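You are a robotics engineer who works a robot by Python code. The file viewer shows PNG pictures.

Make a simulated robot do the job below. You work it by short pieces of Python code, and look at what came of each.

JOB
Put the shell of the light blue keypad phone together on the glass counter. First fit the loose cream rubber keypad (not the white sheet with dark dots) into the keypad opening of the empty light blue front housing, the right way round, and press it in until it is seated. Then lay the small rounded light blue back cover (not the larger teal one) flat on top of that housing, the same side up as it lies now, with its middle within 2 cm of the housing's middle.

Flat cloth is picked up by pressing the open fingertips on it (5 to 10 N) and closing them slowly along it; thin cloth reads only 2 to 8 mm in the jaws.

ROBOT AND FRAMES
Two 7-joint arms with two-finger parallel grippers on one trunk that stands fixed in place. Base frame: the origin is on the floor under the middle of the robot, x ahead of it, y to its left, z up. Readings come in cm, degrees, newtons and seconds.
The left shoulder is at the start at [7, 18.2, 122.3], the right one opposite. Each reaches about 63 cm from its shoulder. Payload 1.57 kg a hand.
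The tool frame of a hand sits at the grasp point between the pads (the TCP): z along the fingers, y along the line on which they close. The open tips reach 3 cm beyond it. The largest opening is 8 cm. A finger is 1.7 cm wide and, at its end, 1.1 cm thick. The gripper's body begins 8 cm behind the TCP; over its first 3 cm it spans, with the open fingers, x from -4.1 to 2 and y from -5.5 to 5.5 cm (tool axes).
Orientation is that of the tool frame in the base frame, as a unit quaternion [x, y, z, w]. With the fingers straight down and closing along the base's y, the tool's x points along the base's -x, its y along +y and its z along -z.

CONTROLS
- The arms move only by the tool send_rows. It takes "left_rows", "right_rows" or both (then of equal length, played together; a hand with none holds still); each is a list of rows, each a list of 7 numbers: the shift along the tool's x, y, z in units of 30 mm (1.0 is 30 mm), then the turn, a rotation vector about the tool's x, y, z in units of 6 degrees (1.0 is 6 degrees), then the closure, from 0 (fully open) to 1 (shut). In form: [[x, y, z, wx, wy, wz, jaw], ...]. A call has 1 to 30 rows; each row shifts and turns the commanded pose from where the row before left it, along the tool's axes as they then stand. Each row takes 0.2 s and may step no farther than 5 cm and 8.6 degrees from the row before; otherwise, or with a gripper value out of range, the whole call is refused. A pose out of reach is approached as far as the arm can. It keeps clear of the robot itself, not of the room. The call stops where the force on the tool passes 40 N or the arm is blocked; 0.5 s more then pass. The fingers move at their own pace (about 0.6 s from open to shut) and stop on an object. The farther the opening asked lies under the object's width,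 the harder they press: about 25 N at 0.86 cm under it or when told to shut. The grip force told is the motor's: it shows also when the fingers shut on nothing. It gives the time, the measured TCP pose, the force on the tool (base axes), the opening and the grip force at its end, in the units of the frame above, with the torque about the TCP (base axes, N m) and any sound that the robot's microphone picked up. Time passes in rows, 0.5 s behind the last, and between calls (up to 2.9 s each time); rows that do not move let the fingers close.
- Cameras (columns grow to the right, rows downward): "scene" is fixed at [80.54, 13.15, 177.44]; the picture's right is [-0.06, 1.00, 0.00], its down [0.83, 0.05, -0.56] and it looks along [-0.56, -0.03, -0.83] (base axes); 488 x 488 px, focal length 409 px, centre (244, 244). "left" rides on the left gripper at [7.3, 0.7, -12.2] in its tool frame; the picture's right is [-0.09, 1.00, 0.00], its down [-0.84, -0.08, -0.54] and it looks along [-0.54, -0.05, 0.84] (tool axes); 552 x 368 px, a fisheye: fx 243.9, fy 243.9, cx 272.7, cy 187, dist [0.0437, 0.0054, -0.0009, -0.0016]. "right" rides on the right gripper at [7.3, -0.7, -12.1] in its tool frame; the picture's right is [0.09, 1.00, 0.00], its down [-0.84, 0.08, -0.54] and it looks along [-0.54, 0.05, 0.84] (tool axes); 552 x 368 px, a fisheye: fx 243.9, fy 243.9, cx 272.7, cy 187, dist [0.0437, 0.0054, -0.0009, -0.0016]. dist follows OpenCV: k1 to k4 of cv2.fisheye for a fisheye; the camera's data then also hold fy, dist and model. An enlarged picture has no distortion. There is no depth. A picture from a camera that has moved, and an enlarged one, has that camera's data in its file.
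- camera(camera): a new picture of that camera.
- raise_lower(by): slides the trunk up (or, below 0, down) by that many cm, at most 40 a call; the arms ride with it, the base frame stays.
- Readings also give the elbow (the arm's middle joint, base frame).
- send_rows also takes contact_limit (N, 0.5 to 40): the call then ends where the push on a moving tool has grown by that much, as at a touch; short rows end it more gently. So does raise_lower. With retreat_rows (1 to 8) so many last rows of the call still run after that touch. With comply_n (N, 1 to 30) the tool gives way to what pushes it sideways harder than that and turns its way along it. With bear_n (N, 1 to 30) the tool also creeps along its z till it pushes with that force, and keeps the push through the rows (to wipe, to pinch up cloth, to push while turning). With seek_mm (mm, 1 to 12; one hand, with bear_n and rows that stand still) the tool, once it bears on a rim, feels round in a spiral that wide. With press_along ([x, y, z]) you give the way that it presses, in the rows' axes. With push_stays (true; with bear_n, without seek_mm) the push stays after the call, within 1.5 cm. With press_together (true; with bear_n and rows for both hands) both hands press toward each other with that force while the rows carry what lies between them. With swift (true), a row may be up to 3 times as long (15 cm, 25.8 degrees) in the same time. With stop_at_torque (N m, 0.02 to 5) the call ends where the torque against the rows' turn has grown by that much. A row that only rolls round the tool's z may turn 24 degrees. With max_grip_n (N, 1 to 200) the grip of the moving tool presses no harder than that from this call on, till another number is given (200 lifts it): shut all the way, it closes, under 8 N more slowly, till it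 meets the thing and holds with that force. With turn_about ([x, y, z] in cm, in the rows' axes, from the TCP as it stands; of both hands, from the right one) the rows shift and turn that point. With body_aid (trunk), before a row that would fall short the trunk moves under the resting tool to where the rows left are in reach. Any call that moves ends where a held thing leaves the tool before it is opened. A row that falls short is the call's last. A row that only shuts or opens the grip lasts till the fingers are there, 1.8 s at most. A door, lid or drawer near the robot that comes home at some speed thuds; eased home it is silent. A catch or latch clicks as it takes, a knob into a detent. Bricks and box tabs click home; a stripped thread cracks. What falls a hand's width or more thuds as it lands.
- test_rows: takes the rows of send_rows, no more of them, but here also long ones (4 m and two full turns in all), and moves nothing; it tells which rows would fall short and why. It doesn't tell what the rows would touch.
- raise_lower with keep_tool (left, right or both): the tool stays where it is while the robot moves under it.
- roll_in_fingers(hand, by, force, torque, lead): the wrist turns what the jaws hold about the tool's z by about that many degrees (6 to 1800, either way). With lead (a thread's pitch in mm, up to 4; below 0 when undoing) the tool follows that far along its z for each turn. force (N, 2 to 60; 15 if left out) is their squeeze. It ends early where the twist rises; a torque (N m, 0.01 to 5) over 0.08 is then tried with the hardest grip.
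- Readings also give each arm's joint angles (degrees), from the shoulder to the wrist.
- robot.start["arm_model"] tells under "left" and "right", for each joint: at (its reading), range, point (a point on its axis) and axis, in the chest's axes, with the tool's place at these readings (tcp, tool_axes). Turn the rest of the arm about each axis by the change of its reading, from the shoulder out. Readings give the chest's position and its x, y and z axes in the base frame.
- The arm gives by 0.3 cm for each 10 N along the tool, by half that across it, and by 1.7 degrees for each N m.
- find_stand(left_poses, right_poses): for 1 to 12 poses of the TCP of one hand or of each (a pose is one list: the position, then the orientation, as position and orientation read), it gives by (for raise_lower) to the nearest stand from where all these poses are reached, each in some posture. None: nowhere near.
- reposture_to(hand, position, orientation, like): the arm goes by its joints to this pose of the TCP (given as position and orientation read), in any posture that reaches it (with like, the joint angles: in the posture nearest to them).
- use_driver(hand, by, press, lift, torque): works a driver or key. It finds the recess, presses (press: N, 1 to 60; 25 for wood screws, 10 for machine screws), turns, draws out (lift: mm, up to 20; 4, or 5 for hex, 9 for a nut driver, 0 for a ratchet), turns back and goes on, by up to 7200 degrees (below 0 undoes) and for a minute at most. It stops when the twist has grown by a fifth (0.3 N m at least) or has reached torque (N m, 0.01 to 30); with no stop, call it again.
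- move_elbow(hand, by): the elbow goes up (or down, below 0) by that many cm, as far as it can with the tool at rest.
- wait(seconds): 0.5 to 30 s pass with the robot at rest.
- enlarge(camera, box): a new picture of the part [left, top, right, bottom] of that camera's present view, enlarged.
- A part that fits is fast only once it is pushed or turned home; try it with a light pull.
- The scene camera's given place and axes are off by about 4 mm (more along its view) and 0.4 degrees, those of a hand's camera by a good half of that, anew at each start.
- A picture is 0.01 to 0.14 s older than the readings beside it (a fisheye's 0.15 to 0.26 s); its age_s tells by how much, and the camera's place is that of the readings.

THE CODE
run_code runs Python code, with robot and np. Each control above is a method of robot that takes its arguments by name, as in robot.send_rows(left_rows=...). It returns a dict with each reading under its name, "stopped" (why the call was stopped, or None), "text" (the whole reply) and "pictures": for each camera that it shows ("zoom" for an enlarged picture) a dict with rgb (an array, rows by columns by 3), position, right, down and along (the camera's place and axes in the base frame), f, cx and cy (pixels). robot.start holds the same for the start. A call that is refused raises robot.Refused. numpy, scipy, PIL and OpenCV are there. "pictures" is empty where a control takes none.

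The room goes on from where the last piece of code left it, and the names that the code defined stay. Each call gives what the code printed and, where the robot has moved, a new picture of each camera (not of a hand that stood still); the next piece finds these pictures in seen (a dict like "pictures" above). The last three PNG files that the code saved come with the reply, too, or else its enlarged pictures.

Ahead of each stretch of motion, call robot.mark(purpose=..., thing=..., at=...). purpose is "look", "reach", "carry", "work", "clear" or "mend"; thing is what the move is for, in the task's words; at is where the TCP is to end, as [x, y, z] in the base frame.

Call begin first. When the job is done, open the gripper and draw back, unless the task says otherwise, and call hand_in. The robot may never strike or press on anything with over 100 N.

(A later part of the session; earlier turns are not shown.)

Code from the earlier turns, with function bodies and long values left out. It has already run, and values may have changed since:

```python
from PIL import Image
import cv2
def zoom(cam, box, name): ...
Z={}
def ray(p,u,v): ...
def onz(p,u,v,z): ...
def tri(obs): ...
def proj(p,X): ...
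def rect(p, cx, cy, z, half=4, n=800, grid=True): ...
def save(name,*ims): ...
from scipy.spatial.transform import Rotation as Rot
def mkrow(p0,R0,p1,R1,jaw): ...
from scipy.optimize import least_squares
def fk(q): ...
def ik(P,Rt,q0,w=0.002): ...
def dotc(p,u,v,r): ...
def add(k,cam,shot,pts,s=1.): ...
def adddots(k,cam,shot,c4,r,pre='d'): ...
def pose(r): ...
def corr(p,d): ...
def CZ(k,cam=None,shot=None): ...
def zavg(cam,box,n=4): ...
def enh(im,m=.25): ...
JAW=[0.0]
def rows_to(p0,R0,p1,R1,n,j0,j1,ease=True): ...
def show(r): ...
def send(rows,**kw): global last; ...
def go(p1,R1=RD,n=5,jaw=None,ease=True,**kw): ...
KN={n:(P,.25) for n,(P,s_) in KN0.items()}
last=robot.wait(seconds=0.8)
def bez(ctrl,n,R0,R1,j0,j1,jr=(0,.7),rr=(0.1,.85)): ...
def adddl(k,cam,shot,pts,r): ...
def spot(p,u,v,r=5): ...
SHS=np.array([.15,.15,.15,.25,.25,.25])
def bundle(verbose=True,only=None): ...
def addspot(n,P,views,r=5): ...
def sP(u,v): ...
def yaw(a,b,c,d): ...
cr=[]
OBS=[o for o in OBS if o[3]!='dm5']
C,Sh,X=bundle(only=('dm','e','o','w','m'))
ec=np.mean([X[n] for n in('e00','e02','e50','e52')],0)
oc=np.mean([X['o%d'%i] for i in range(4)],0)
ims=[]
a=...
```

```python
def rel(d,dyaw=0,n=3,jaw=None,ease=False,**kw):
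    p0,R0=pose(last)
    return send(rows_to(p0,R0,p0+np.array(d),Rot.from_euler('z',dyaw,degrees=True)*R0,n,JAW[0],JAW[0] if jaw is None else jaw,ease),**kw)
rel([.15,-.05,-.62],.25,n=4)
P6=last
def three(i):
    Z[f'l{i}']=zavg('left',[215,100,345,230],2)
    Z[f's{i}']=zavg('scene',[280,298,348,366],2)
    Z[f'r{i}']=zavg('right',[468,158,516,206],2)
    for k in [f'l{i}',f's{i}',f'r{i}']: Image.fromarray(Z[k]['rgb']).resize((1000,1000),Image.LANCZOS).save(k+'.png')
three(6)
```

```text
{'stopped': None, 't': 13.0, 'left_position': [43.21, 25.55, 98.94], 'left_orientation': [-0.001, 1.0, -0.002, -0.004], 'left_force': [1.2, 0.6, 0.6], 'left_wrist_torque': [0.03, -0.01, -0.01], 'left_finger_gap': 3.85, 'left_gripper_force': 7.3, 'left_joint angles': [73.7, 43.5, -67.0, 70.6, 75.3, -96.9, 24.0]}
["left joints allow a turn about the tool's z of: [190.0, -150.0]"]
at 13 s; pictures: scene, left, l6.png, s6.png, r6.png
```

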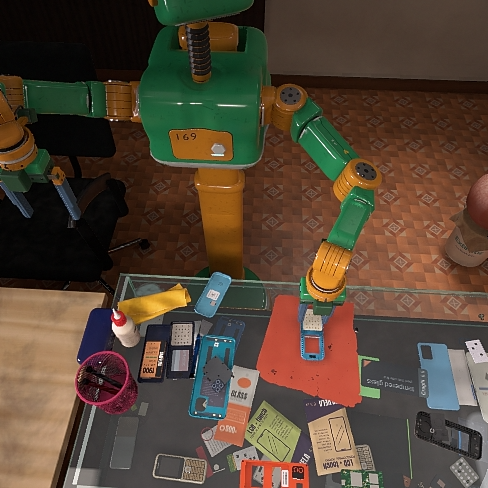

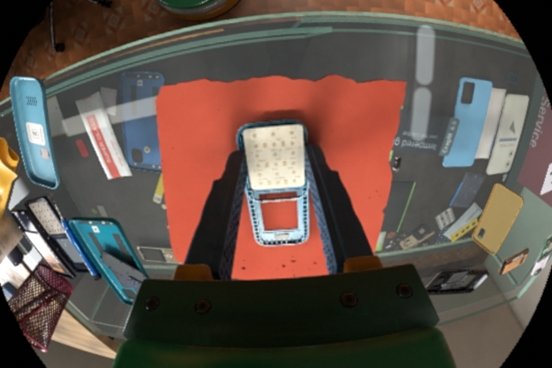

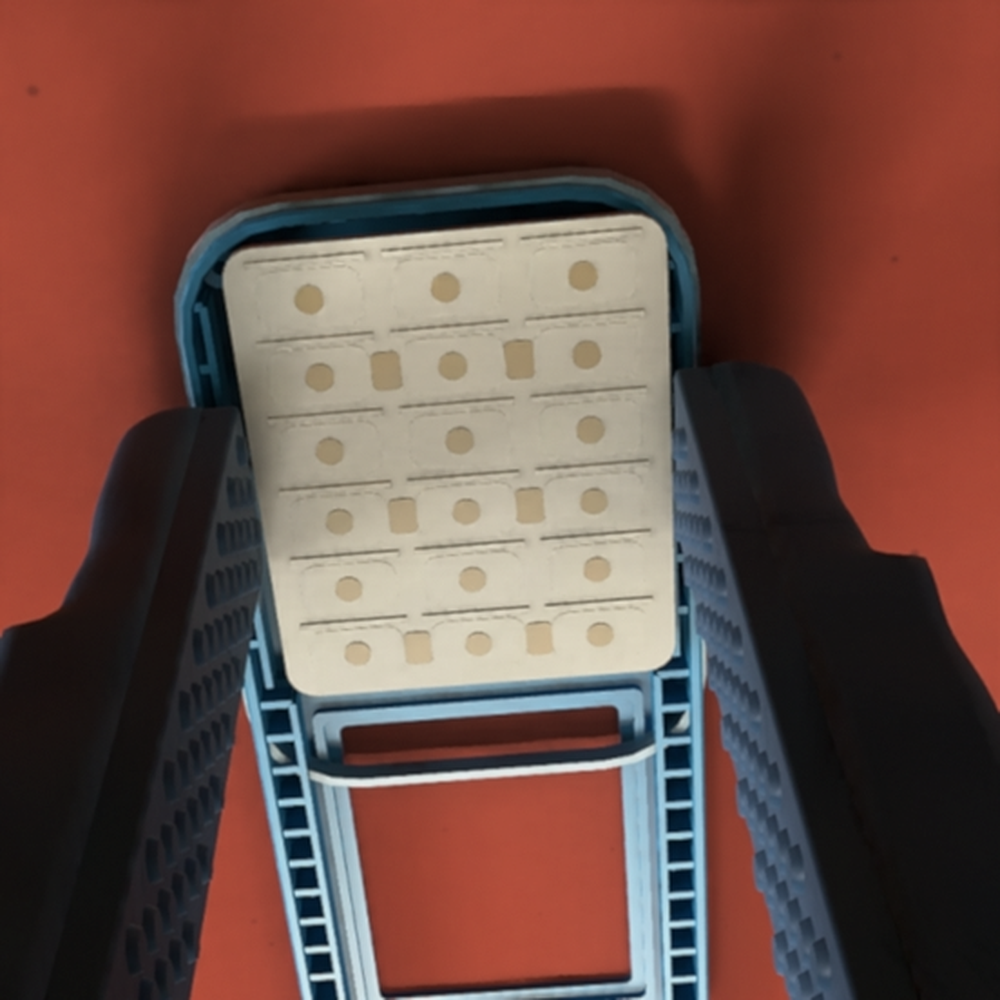

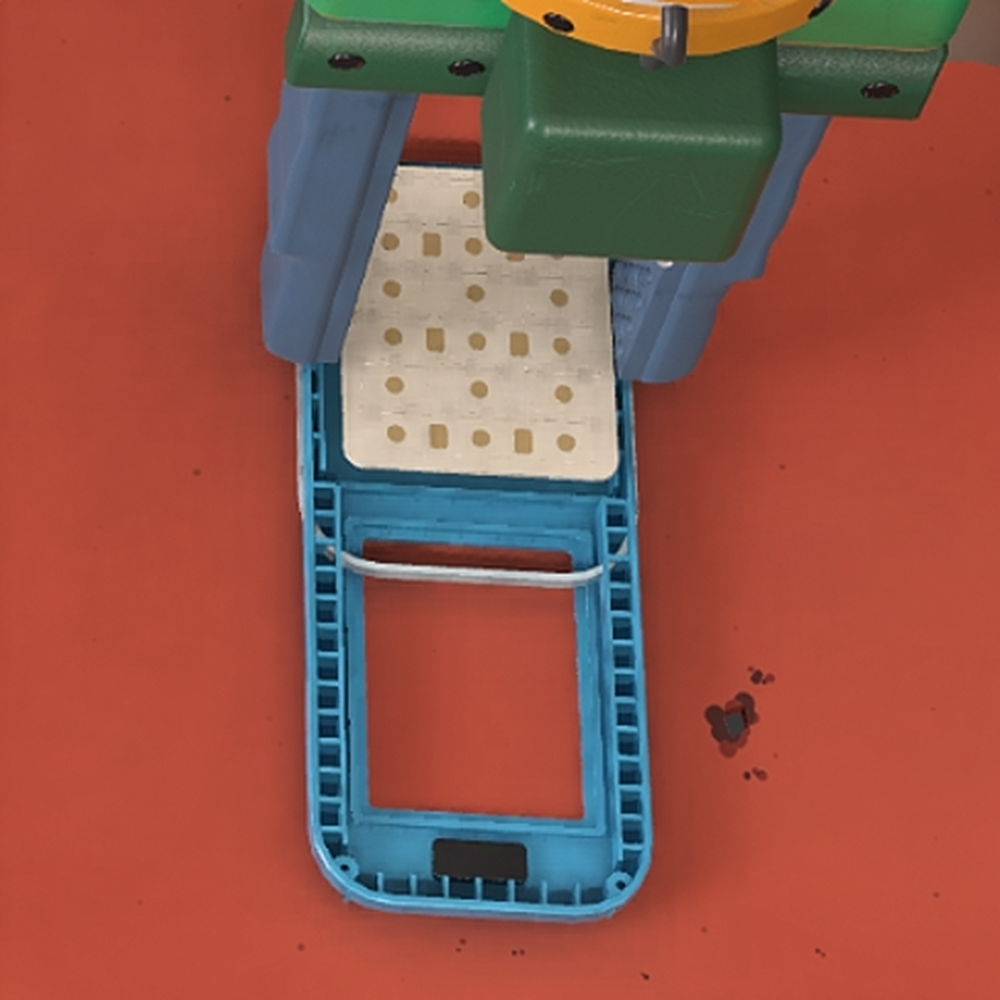

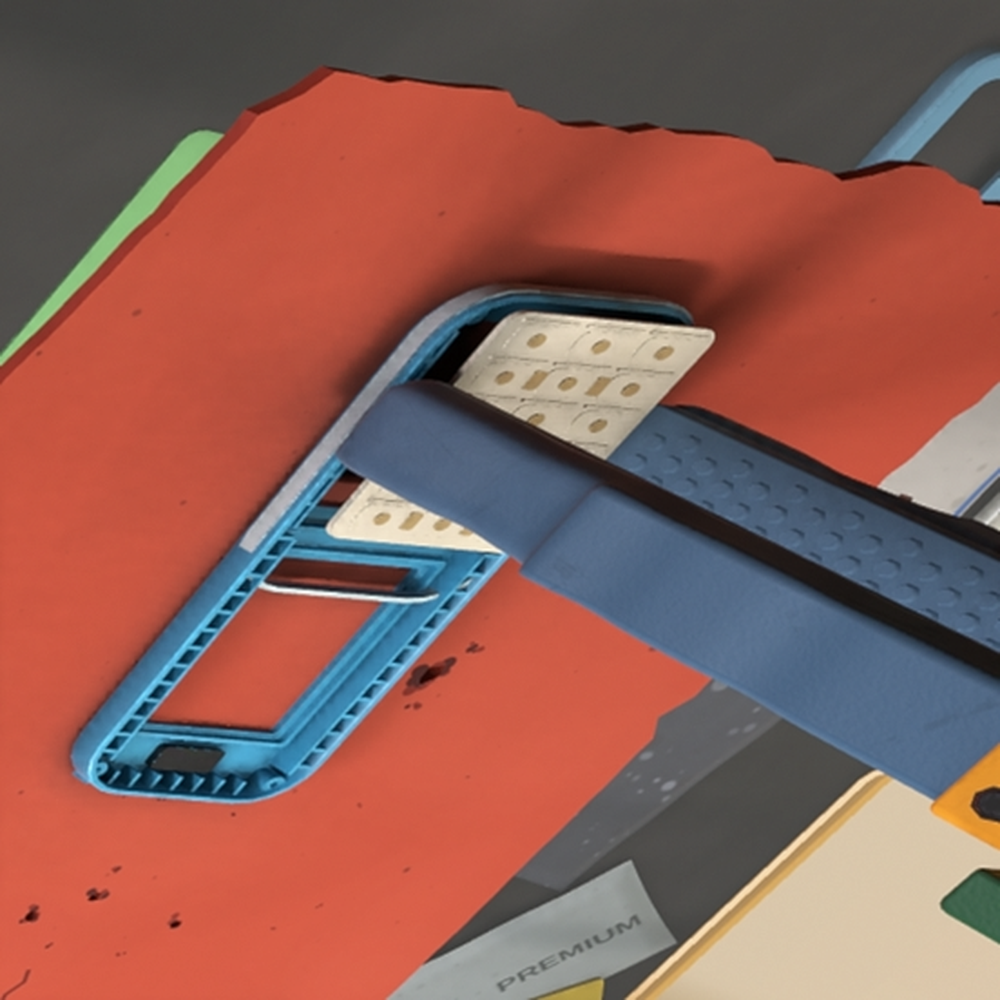

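```python
# keypad model: dot (row i, col j) about its centre
def kmodel(i,j): return np.array([(i-2.5)*.741,(j-1)*1.206,0])
def kfit(views,x0,iters=2):
    x=np.array(x0,float)
    T=lambda x,ij:x[:3]+Rot.from_rotvec(np.radians(x[3:])).apply(np.array([kmodel(*a) for a in ij]))
    for it in range(iters):
        ob=[(p,ij,np.array([dotc(p,u-.5,v-.5,r) for u,v in proj(p,T(x,ij))])) for p,ij,r in views]
        s=least_squares(lambda x:np.concatenate([(proj(p,T(x,ij))-uv).ravel() for p,ij,uv in ob]),x,loss='soft_l1');x=s.x
    return x,np.abs(s.fun).max().round(2)
sv=[(1,0),(1,1),(2,0),(2,1),(2,2),(3,0),(3,2),(4,0),(4,1),(4,2),(5,0),(5,2)];rv=[(0,0),(0,1),(0,2),(1,0),(1,2),(2,2),(5,0)]
def same(k,ref,cam,sh=None):
    p=CZ(ref,cam,sh);p['rgb']=Z[k]['rgb'];return p
print(Z['r5']['position'],Z['r6']['position'],spot(Z['r5'],441*.552,213*.552),spot(Z['r6'],441*.552,213*.552))
k5=kfit([(CZ('s5','scene'),sv,8),(CZ('r5','right',15),rv,8)],[*ec,0,0,-.4]);print(k5)
k6=kfit([(CZ('s6','scene'),sv,8),(same('r6','r5','right',15),rv,8)],[*(ec+[.11,.1,-.68]),0,0,0]);print(k6,oc-k6[0][:3])
adddl('l6','left',6,dict(ea00=(309,299),ea02=(583,275),ea10=(319,377),ea11=(452,366),ea22=(590,429),ea50=(357,653),ea52=(599,633)),13)
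adddl('s6','scene',None,dict(ea10=(390,241),ea11=(473,245),ea22=(559,297),ea50=(396,433),ea52=(566,442)),8)
adddl('r6','right',16,dict(ea00=(537,340),ea02=(664,352),ea10=(504,377),ea11=(567,383),ea22=(598,425),ea50=(381,519)),8)
addspot('dm1',None,[('l6','left',6,(32,91)),('r6','right',16,(441,213))])
addspot('dm3',None,[('r6','right',16,(183,502))])
addspot('dm4',None,[('l6','left',6,(895,259))])
addspot('dm6',None,[('l6','left',6,(837,57)),('l5','left',5,(836,43)),('h2','scene',None,(879,110)),('lh2','left',0,(756,171))],4)
add('l6','left',6,dict(w1=(632,983)),.552)
C,Sh,X=bundle(only=('dm','ea','w'))
ec=np.mean([X[n] for n in('ea00','ea02','ea50','ea52')],0);oc=np.mean([X['o%d'%i] for i in range(4)],0)
print(ec,oc,oc-ec,yaw(X['ea00'],X['ea02'],X['ea50'],X['ea52']),yaw(X['o0'],X['o1'],X['w0'],X['w1']))
im=rect(CZ('l6','left',6),43.7,25.4,oc[2]+.48,3.5,840)
cv2.rectangle(im,a(ec[0]-2.35,ec[1]-1.94),a(ec[0]+2.33,ec[1]+1.94),(0,255,0),1);save('a.png',im)
```

```text
[ 27.44 -25.96 132.16] [ 27.44 -25.96 132.15] (np.float64(244.03361094586552), np.float64(117.9187983343248)) (np.float64(243.91418764302057), np.float64(117.97139588100686))
(array([43.09, 25.43, 96.73, -0.05,  0.08, -0.43]), np.float64(1.13))
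(array([43.17, 25.5 , 96.11,  0.04,  2.45, -0.13]), np.float64(3.73)) [ 0.09 -0.13 -0.79]
{'scene': array([-0.24, -0.04,  0.71,  0.54,  0.11, -0.04]), 'left': array([-0.17, -0.21,  0.01, -0.13, -0.1 , -0.06]), 'right': array([-0.01,  0.01,  0.17,  0.03, -0.07, -0.24])} {0: array([ 0.06, -0.01, -0.03,  0.05,  0.08, -0.08]), 1: array([-0.05, -0.03,  0.18, -0.  ,  0.16,  0.04]), 2: array([ 0.02,  0.  , -0.18, -0.05,  0.03, -0.03]), 3: array([ 0.03,  0.02,  0.08, -0.01,  0.07, -0.02]), 5: array([-0.15, -0.02,  0.  , -0.23, -0.32, -0.33]), 6: array([-0.01, -0.07, -0.04,  0.1 , -0.16,  0.36]), 15: array([-0.16,  0.04,  0.02, -0.21,  0.07, -0.05]), 16: array([ 0.16,  0.07,  0.04, -0.02, -0.14,  0.04])}
dm1 [39.49 22.04 95.24] [('l5', 0.7), ('s5', 0.4), ('r5', 1.7), ('rh', 0.1), ('l6', 0.8), ('r6', 1.3)]
dm2 [44.86 29.94 95.22] [('l5', 0.7), ('s5', 0.6), ('lh2', 0.2), ('lh1', 0.6)]
dm3 [45.44 21.52 95.24] [('s5', 0.4), ('r5', 2.3), ('rh', 0.0), ('lh2', 0.3), ('lh1', 0.1), ('r6', 1.5)]
dm4 [41.73 29.62 95.22] [('l5', 0.5), ('h2', 0.7), ('lh2', 0.1), ('l6', 0.4)]
dm6 [39.86 29.05 95.23] [('l6', 0.3), ('l5', 0.6), ('h2', 0.4), ('lh2', 0.4)]
ea00 [41.3  24.3  96.11] [('l6', 0.0), ('r6', 0.0)]
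ea02 [41.32 26.72 96.09] [('l6', 0.2), ('r6', 0.3)]
ea10 [42.05 24.29 96.09] [('l6', 0.2), ('s6', 1.5), ('r6', 0.8)]
ea11 [42.05 25.5  96.08] [('l6', 0.3), ('s6', 1.1), ('r6', 0.5)]
ea22 [42.8  26.71 96.07] [('l6', 0.3), ('s6', 0.7), ('r6', 0.5)]
ea50 [45.02 24.28 96.05] [('l6', 0.4), ('s6', 0.9), ('r6', 0.7)]
ea52 [45.03 26.7  96.04] [('l6', 0.0), ('s6', 0.0)]
w0 [50.3  23.86 95.34] [('l5', 0.2), ('s5', 0.3)]
w1 [50.29 26.85 95.33] [('l5', 0.2), ('s5', 0.9), ('l6', 0.7)]
[43.17 25.5  96.07] [43.26 25.36 95.31] [ 0.09 -0.13 -0.76] -0.2737089586612761 -0.10545636721064587
at 13 s; pictures: a.png
```

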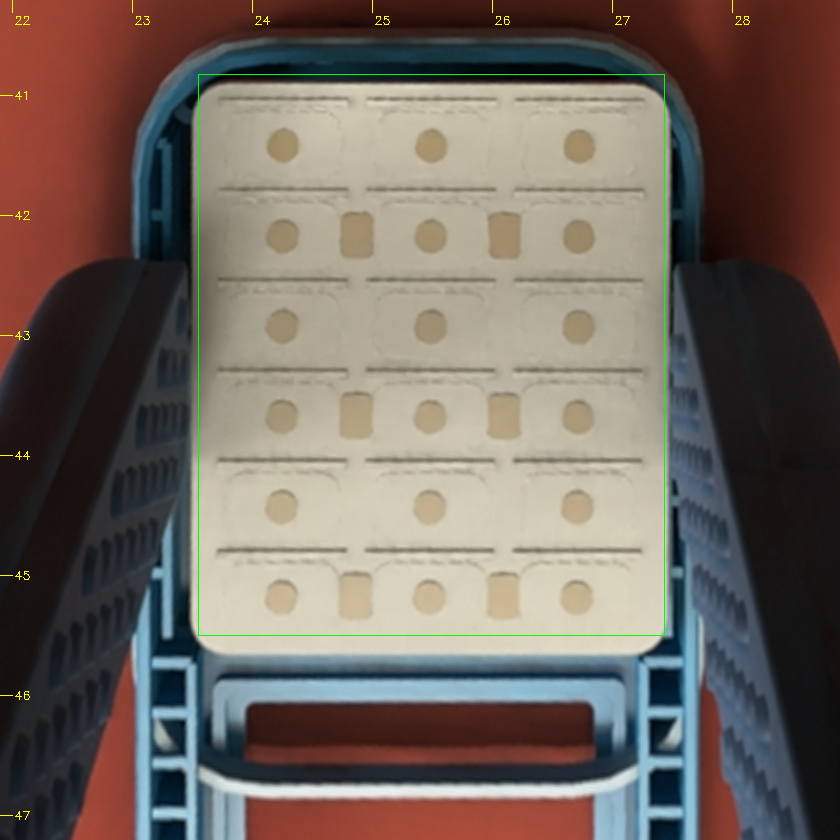

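```python
rel([.07,-.14,-.1],0,n=2)
three(7)
def shiftobs(i,prev,pre,prevpre,dl=(0,0)):
    # track the previous shot's marks into the new pictures
    for k0,c,s,n,u,v in list(OBS):
        if k0 not in (f'l{prev}',f's{prev}',f'r{prev}') or n[0] not in 'de': continue
        k=k0[0]+str(i);s2=None if s is None else s-prev+i
        if n.startswith(prevpre): OBS.append((k,c,s2,pre+n[len(prevpre):],*dotc(Z[k],*np.array(dotc(Z[k],u-.5,v-.5,13 if c=='left' else 9))-.5,13 if c=='left' else 8)))
        elif c=='left': OBS.append((k,c,s2,n,*spot(Z[k],*np.array(spot(Z[k],u-.5+dl[0],v-.5+dl[1],7))-.5,4)))
        else: OBS.append((k,c,s2,n,*spot(Z[k],u-.5,v-.5)))
O6=list(OBS)
shiftobs(7,6,'eb','ea',(6,0))
C,Sh,X=bundle(only=('dm','eb'))
ec=np.mean([X[n] for n in('eb00','eb02','eb50','eb52')],0);oc=np.mean([X['o%d'%i] for i in range(4)],0)
print(ec,oc,oc-ec,yaw(X['eb00'],X['eb02'],X['eb50'],X['eb52']),yaw(X['o0'],X['o1'],X['w0'],X['w1']))
im=rect(CZ('l7','left',7),43.7,25.4,oc[2]+.48,3.5,840)
cv2.rectangle(im,a(ec[0]-2.35,ec[1]-1.94),a(ec[0]+2.33,ec[1]+1.94),(0,255,0),1);save('a.png',im)
```

```text
{'stopped': None, 't': 13.7, 'left_position': [43.3, 25.33, 98.87], 'left_orientation': [-0.001, 1.0, -0.002, -0.003], 'left_force': [0.1, 0.3, 0.5], 'left_wrist_torque': [-0.01, 0.02, -0.01], 'left_finger_gap': 3.85, 'left_gripper_force': 6.9, 'left_joint angles': [73.7, 43.0, -67.1, 70.3, 75.2, -96.8, 24.1]}
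["left joints allow a turn about the tool's z of: [190.0, -150.0]"]
{'scene': array([ 0.02, -0.24,  0.6 ,  0.44, -0.05,  0.04]), 'left': array([-0.18, -0.19,  0.01, -0.04, -0.05, -0.04]), 'right': array([-0.06, -0.03,  0.24,  0.09, -0.03, -0.18])} {0: array([ 0.04,  0.01, -0.02,  0.03,  0.07, -0.05]), 1: array([-0.05, -0.01,  0.2 ,  0.01,  0.14,  0.07]), 2: array([ 0.02,  0.01, -0.16, -0.05,  0.03, -0.01]), 3: array([ 0.03,  0.03,  0.09, -0.02,  0.06,  0.  ]), 5: array([-0.14, -0.03, -0.01, -0.23, -0.39, -0.36]), 6: array([-0.01, -0.07, -0.05,  0.11, -0.2 ,  0.33]), 7: array([-0.  , -0.03, -0.03,  0.09,  0.15, -0.03]), 15: array([-0.24,  0.03,  0.  , -0.24,  0.12, -0.06]), 16: array([ 0.07,  0.05,  0.04, -0.07, -0.08,  0.03]), 17: array([ 0.17,  0.05,  0.04,  0.14, -0.22,  0.21])}
dm1 [39.48 22.02 95.22] [('l5', 1.3), ('s5', 1.0), ('r5', 2.9), ('rh', 0.3), ('l6', 0.9), ('r6', 0.5), ('l7', 1.9), ('r7', 4.7)]
dm2 [44.86 29.94 95.2 ] [('l5', 0.5), ('s5', 0.2), ('lh2', 0.2), ('lh1', 0.5)]
dm3 [45.44 21.51 95.2 ] [('s5', 0.9), ('r5', 3.5), ('rh', 0.2), ('lh2', 0.1), ('lh1', 0.1), ('r6', 0.6), ('r7', 6.1)]
dm4 [41.73 29.61 95.21] [('l5', 0.8), ('h2', 0.2), ('lh2', 0.4), ('l6', 0.5), ('l7', 1.6)]
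dm6 [39.85 29.04 95.21] [('l6', 0.1), ('l5', 0.7), ('h2', 0.3), ('lh2', 0.4), ('l7', 1.1)]
eb00 [41.43 24.11 95.96] [('l7', 0.1), ('r7', 0.2)]
eb02 [41.44 26.55 95.92] [('l7', 0.3), ('r7', 0.6)]
eb10 [42.04 24.15 96.31] [('l7', 0.4), ('s7', 15.4), ('r7', 2.4)]
eb11 [42.03 25.34 96.31] [('l7', 0.5), ('s7', 15.2), ('r7', 2.1)]
eb22 [42.92 26.54 95.93] [('l7', 1.7), ('s7', 2.8), ('r7', 1.0)]
eb50 [45.1  24.13 96.04] [('l7', 0.6), ('s7', 4.9), ('r7', 2.4)]
eb52 [45.14 26.54 95.96] [('l7', 1.2), ('s7', 2.9)]
[43.28 25.33 95.97] [43.25 25.36 95.28] [-0.03  0.03 -0.69] -0.24489272683557137 -0.14428200689336076
at 14 s; pictures: scene, s7.png, r7.png, a.png
```

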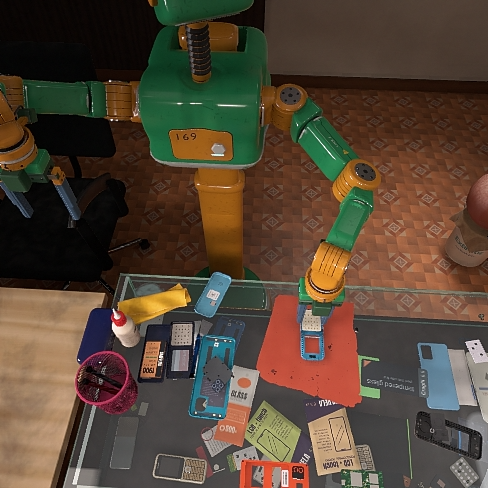

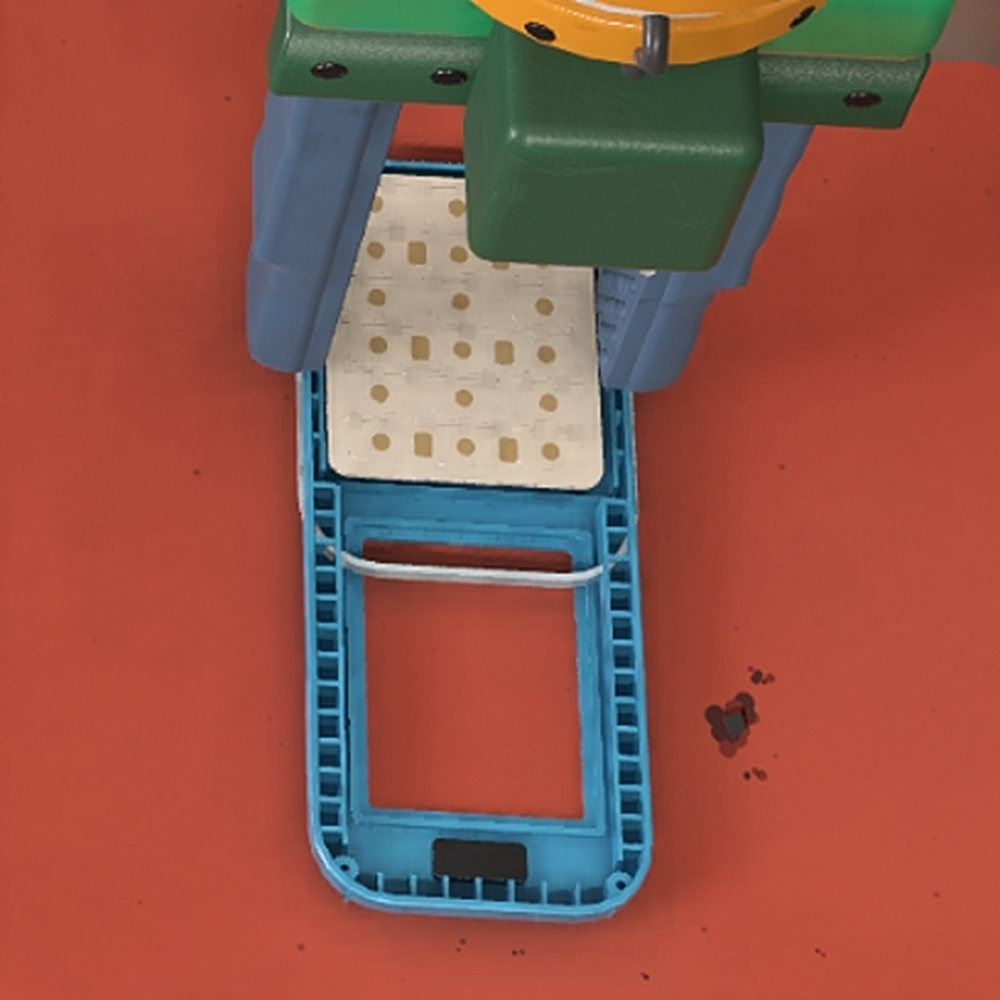

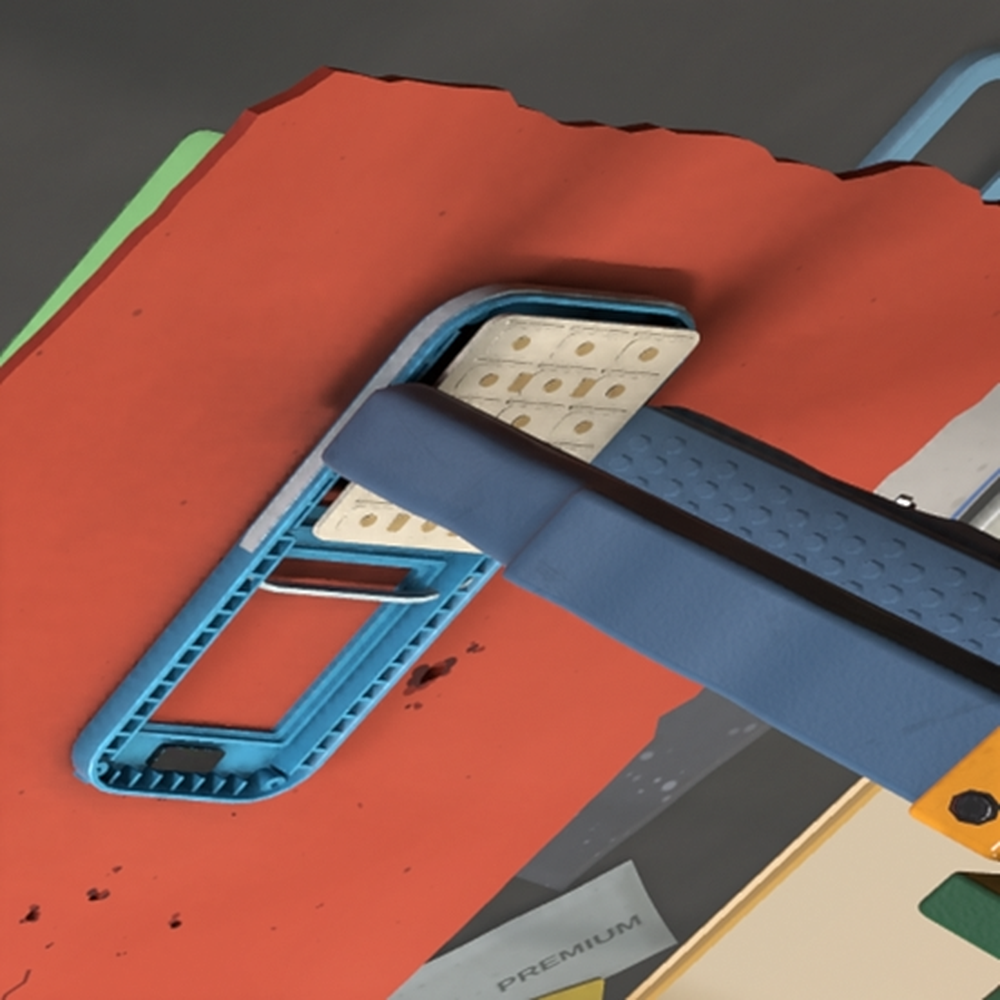

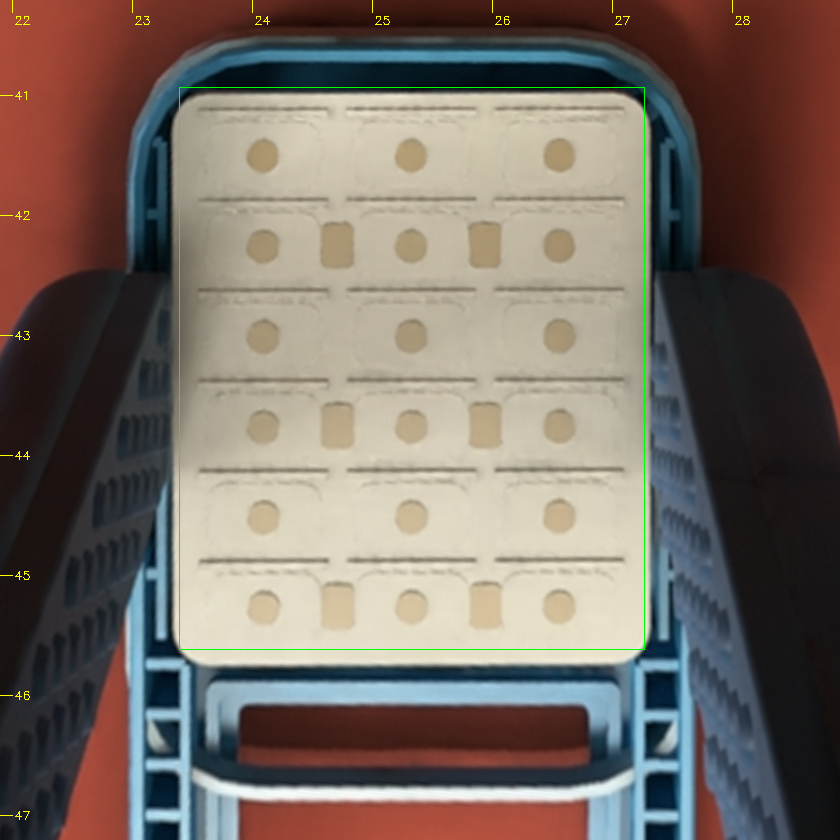

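```python
OBS=[o for o in OBS if not(o[0] in('s7','r7') and o[3].startswith('eb'))]
adddl('s7','scene',None,dict(eb10=(375,250),eb22=(544,306),eb50=(381,442),eb52=(550,452)),7)
adddl('r7','right',17,dict(eb00=(521,342),eb02=(648,354),eb10=(488,380),eb11=(552,385),eb22=(583,427),eb50=(368,520)),8)
C,Sh,X=bundle(only=('dm','eb'))
ec=np.mean([X[n] for n in('eb00','eb02','eb50','eb52')],0);oc=np.mean([X['o%d'%i] for i in range(4)],0)
print(ec,oc,oc-ec,yaw(X['eb00'],X['eb02'],X['eb50'],X['eb52']),yaw(X['o0'],X['o1'],X['w0'],X['w1']))
```

```text
{'scene': array([-0.06, -0.12,  0.65,  0.5 , -0.  , -0.01]), 'left': array([-0.18, -0.2 ,  0.02, -0.07, -0.06, -0.04]), 'right': array([-0.05, -0.02,  0.17,  0.05, -0.07, -0.21])} {0: array([ 0.04,  0.  , -0.02,  0.03,  0.07, -0.08]), 1: array([-0.06, -0.02,  0.19,  0.  ,  0.16,  0.05]), 2: array([ 0.02,  0.01, -0.17, -0.05,  0.03, -0.03]), 3: array([ 0.02,  0.03,  0.08, -0.02,  0.07, -0.02]), 5: array([-0.13, -0.03, -0.01, -0.25, -0.38, -0.33]), 6: array([-0.  , -0.07, -0.05,  0.09, -0.2 ,  0.36]), 7: array([ 0.01, -0.03, -0.01,  0.1 ,  0.12,  0.02]), 15: array([-0.2 ,  0.03,  0.01, -0.23,  0.1 , -0.05]), 16: array([ 0.11,  0.06,  0.03, -0.04, -0.11,  0.04]), 17: array([ 0.13,  0.04,  0.01,  0.02, -0.16,  0.13])}
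dm1 [39.48 22.03 95.22] [('l5', 1.2), ('s5', 0.4), ('r5', 2.2), ('rh', 0.2), ('l6', 1.1), ('r6', 0.8), ('l7', 1.7), ('r7', 1.0)]
dm2 [44.86 29.94 95.21] [('l5', 0.5), ('s5', 0.3), ('lh2', 0.1), ('lh1', 0.5)]
dm3 [45.45 21.52 95.21] [('s5', 0.5), ('r5', 2.9), ('rh', 0.2), ('lh2', 0.0), ('lh1', 0.1), ('r6', 1.0), ('r7', 1.8)]
dm4 [41.74 29.62 95.21] [('l5', 0.9), ('h2', 0.3), ('lh2', 0.4), ('l6', 0.5), ('l7', 1.4)]
dm6 [39.86 29.05 95.22] [('l6', 0.0), ('l5', 0.8), ('h2', 0.3), ('lh2', 0.3), ('l7', 0.9)]
eb00 [41.41 24.14 96.02] [('l7', 0.1), ('r7', 0.1)]
eb02 [41.41 26.56 96.  ] [('l7', 0.1), ('r7', 0.2)]
eb10 [42.16 24.13 96.  ] [('l7', 0.5), ('s7', 3.2), ('r7', 1.0)]
eb11 [42.15 25.35 96.01] [('l7', 0.0), ('r7', 0.1)]
eb22 [42.9  26.55 95.98] [('l7', 0.7), ('s7', 3.2), ('r7', 0.6)]
eb50 [45.13 24.13 95.97] [('l7', 0.6), ('s7', 2.9), ('r7', 0.9)]
eb52 [45.14 26.55 95.95] [('l7', 1.2), ('s7', 2.9)]
[43.27 25.34 95.99] [43.26 25.37 95.29] [-0.01  0.03 -0.69] -0.1570426516372646 -0.12668258257102466
at 14 s; pictures: none, as the robot has not moved
```

```python
robot.mark(purpose='carry',thing='cream rubber keypad',at=last['left_position'])
send([[0,0,0,0,0,0,0.455]])
three(8)
```

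```text
{'stopped': None, 't': 14.2, 'left_position': [43.47, 25.33, 98.81], 'left_orientation': [-0.001, 1.0, -0.002, -0.004], 'left_force': [-0.4, 0.3, 0.3], 'left_wrist_torque': [-0.03, 0.02, -0.01], 'left_finger_gap': 4.34, 'left_gripper_force': 0.1, 'left_joint angles': [73.7, 42.7, -67.1, 69.8, 75.1, -96.8, 24.0]}
["left joints allow a turn about the tool's z of: [190.0, -150.0]"]
at 14 s; pictures: scene, left, l8.png, s8.png, r8.png
```

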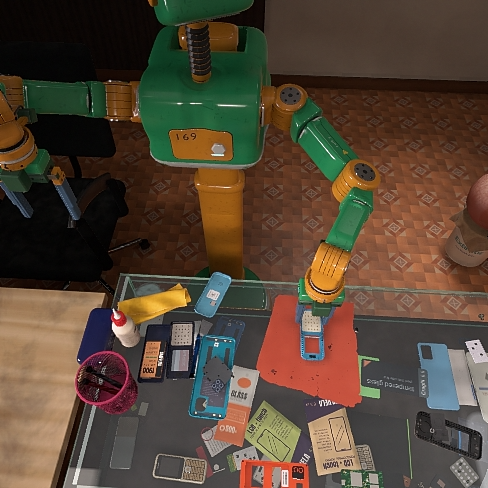

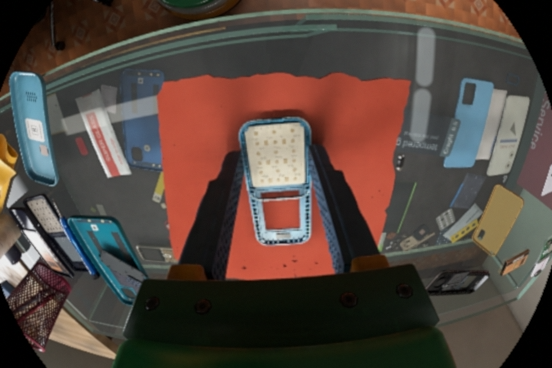

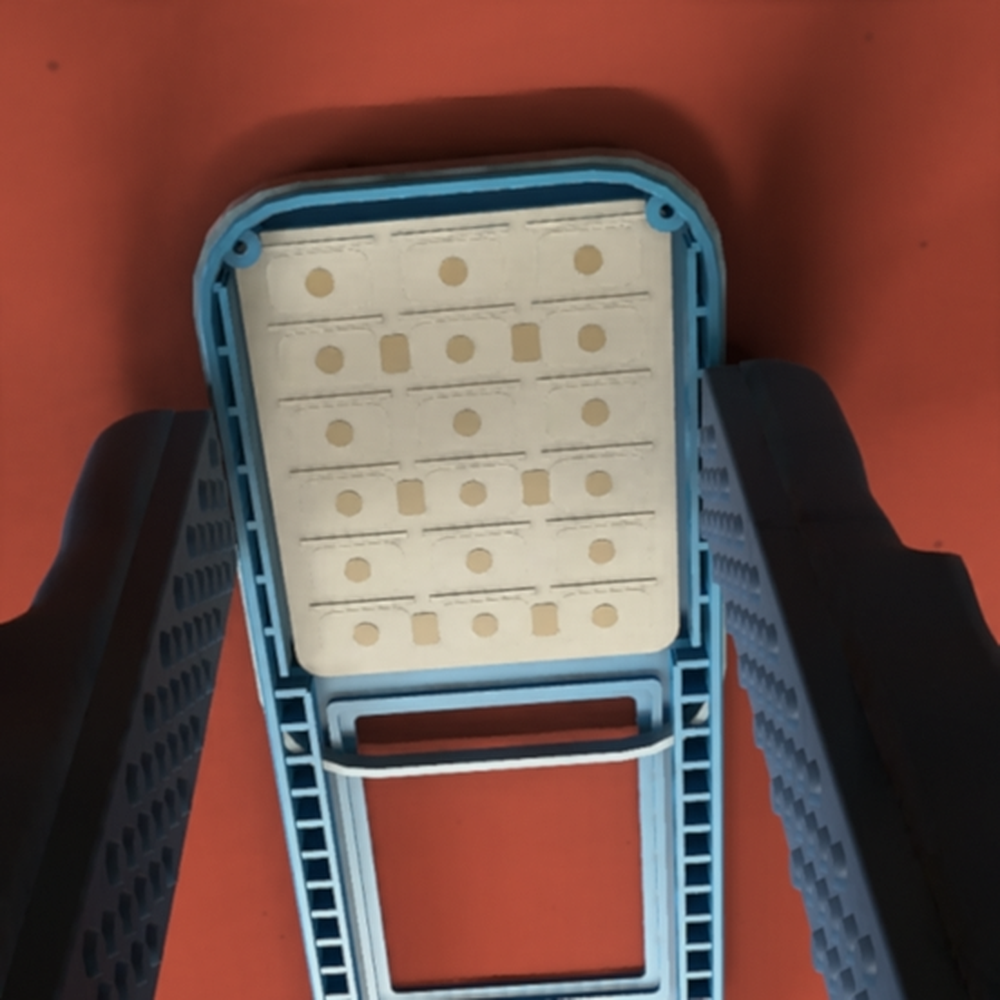

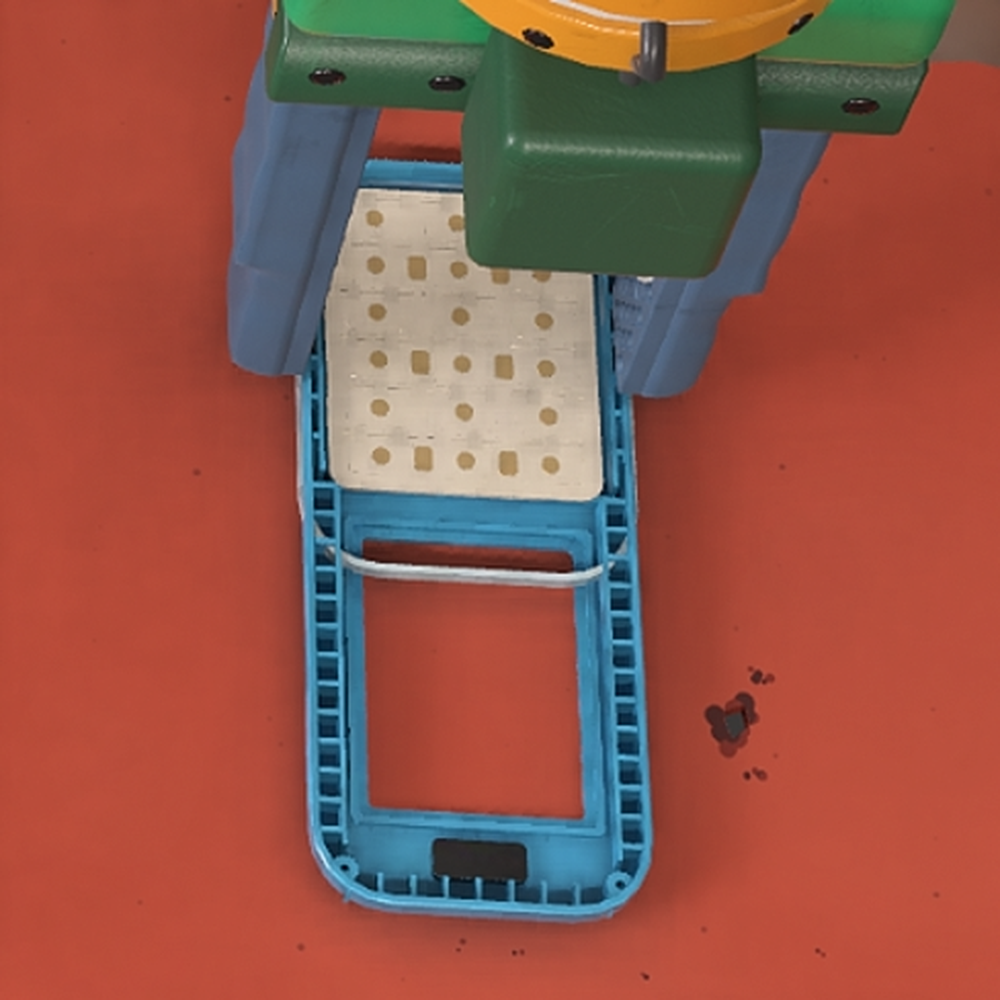

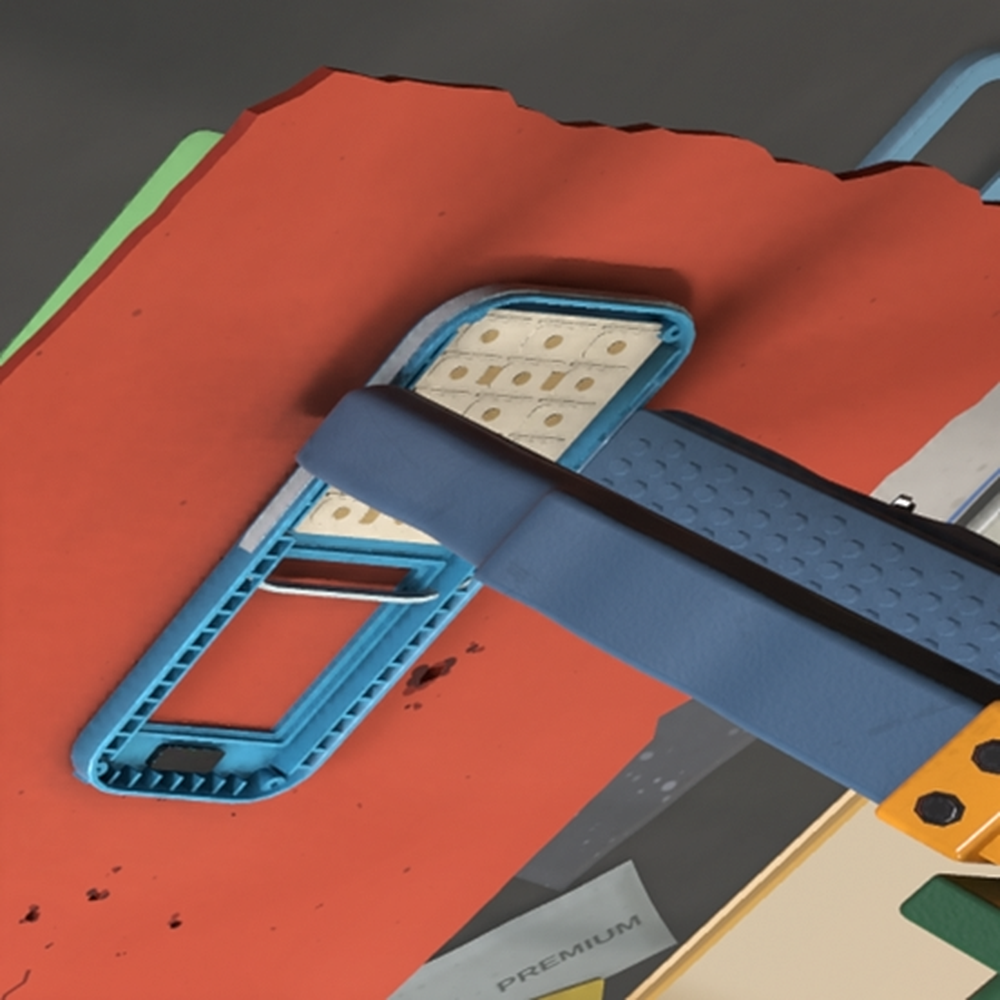

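```python
adddl('l8','left',8,dict(ec00=(319,282),ec02=(588,260),ec10=(329,359),ec11=(460,348),ec22=(595,412),ec50=(366,634),ec52=(604,616)),13)
adddl('s8','scene',None,dict(ec00=(374,217),ec10=(375,264),ec22=(544,320),ec50=(381,456),ec52=(550,465)),7)
adddl('r8','right',18,dict(ec00=(489,336),ec02=(617,347),ec10=(458,373),ec11=(521,378),ec22=(553,419),ec50=(341,512)),7)
addspot('dm1',None,[('l8','left',8,(53,66)),('r8','right',18,(441,213))])
addspot('dm3',None,[('r8','right',18,(183,502))])
addspot('dm4',None,[('l8','left',8,(923,244))])
addspot('dm6',None,[('l8','left',8,(869,37))],4)
add('l8','left',8,dict(w0=(393,989),w1=(645,974)),.552)
C,Sh,X=bundle(only=('dm','ec','o'))
ec=np.mean([X[n] for n in('ec00','ec02','ec50','ec52')],0);oc=np.mean([X['o%d'%i] for i in range(4)],0)
print(ec,oc,oc-ec,yaw(X['ec00'],X['ec02'],X['ec50'],X['ec52']),yaw(X['o0'],X['o1'],X['w0'],X['w1']))
```

```text
{'scene': array([-0.05, -0.11,  0.65,  0.5 , -0.01, -0.01]), 'left': array([-0.18, -0.21,  0.03, -0.08, -0.06, -0.05]), 'right': array([-0.04, -0.02,  0.16,  0.04, -0.07, -0.21])} {0: array([ 0.04,  0.  , -0.03,  0.03,  0.07, -0.07]), 1: array([-0.06, -0.01,  0.18, -0.  ,  0.15,  0.05]), 2: array([ 0.02,  0.01, -0.18, -0.06,  0.03, -0.02]), 3: array([ 0.02,  0.03,  0.07, -0.03,  0.06, -0.02]), 5: array([-0.14, -0.  , -0.02, -0.19, -0.38, -0.31]), 6: array([-0.  , -0.05, -0.06,  0.11, -0.22,  0.37]), 7: array([ 0.01, -0.02, -0.03,  0.1 ,  0.11,  0.03]), 8: array([-0.  , -0.06,  0.08, -0.06,  0.03, -0.06]), 15: array([-0.2 ,  0.03,  0.01, -0.21,  0.09, -0.04]), 16: array([ 0.11,  0.06,  0.03, -0.04, -0.12,  0.05]), 17: array([ 0.13,  0.04,  0.  ,  0.02, -0.17,  0.13]), 18: array([-0.02,  0.03,  0.04, -0.11, -0.02,  0.04])}
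dm1 [39.48 22.03 95.23] [('l5', 1.3), ('s5', 0.4), ('r5', 2.0), ('rh', 0.3), ('l6', 1.1), ('r6', 0.9), ('l7', 1.6), ('r7', 1.1), ('l8', 0.3), ('r8', 0.4)]
dm2 [44.86 29.94 95.21] [('l5', 0.6), ('s5', 0.2), ('lh2', 0.1), ('lh1', 0.6)]
dm3 [45.45 21.52 95.22] [('s5', 0.4), ('r5', 2.7), ('rh', 0.2), ('lh2', 0.0), ('lh1', 0.0), ('r6', 1.1), ('r7', 1.9), ('r8', 0.4)]
dm4 [41.74 29.62 95.22] [('l5', 0.9), ('h2', 0.4), ('lh2', 0.4), ('l6', 0.5), ('l7', 1.4), ('l8', 0.2)]
dm6 [39.86 29.05 95.22] [('l6', 0.1), ('l5', 0.8), ('h2', 0.3), ('lh2', 0.3), ('l7', 0.9), ('l8', 0.1)]
ec00 [41.49 24.12 95.6 ] [('l8', 0.1), ('s8', 0.1), ('r8', 0.1)]
ec02 [41.49 26.55 95.59] [('l8', 0.0), ('r8', 0.1)]
ec10 [42.23 24.13 95.6 ] [('l8', 0.1), ('s8', 0.2), ('r8', 0.1)]
ec11 [42.23 25.34 95.59] [('l8', 0.0), ('r8', 0.0)]
ec22 [42.97 26.55 95.59] [('l8', 0.1), ('s8', 0.2), ('r8', 0.1)]
ec50 [45.2  24.13 95.6 ] [('l8', 0.2), ('s8', 0.3), ('r8', 0.2)]
ec52 [45.2  26.55 95.6 ] [('l8', 0.1), ('s8', 0.1)]
o0 [41.32 23.7  95.29] [('h2', 0.8), ('lh2', 0.8), ('lh1', 0.6)]
o1 [41.34 27.06 95.29] [('h2', 0.3), ('lh2', 0.1), ('rh', 0.3)]
o2 [45.19 23.67 95.3 ] [('h2', 0.5), ('lh2', 0.0), ('lh1', 0.7)]
o3 [45.2  27.05 95.31] [('h2', 0.1), ('lh2', 0.1), ('rh', 0.1)]
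[43.35 25.34 95.6 ] [43.26 25.37 95.3 ] [-0.08  0.03 -0.3 ] 0.036329694738698834 -0.16077544378939004
at 14 s; pictures: none, as the robot has not moved
```

```python
robot.mark(purpose='work',thing='cream rubber keypad',at=[43.33,25.35,98.4])
p0,R0=pose(last)
r1=rows_to(p0,R0,p0+[-.06,.01,.35],R0,1,.5,.5,False)+rows_to(p0,R0,p0+[-.07,.01,.05],R0,3,.7,.98,False)+[[0,0,0,0,0,0,.98]]
send(r1,max_grip_n=15)
send([[0,0,0,0,0,0,.98]]*8,bear_n=15)
three(9)
```

```text
{'stopped': None, 't': 19.6, 'left_position': [43.12, 25.21, 99.21], 'left_orientation': [0.0, 1.0, -0.001, -0.003], 'left_force': [-0.2, 1.1, -0.3], 'left_wrist_torque': [0.0, -0.02, 0.03], 'left_finger_gap': 0.51, 'left_gripper_force': 0.1, 'left_joint angles': [73.7, 43.7, -66.7, 72.0, 75.2, -97.4, 25.0]}
["left joints allow a turn about the tool's z of: [190.0, -150.0]"]
{'stopped': None, 't': 21.3, 'left_position': [43.27, 25.29, 98.41], 'left_orientation': [-0.001, 1.0, 0.001, 0.0], 'left_force': [1.8, 3.5, 15.1], 'left_wrist_torque': [0.08, -0.04, -0.01], 'left_finger_gap': 0.24, 'left_gripper_force': 2.9, 'left_joint angles': [72.7, 42.9, -66.9, 70.5, 74.3, -96.0, 24.3]}
["left joints allow a turn about the tool's z of: [190.0, -150.0]", 'heard: snap']
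at 21 s; pictures: scene, left, l9.png, s9.png, r9.png
```

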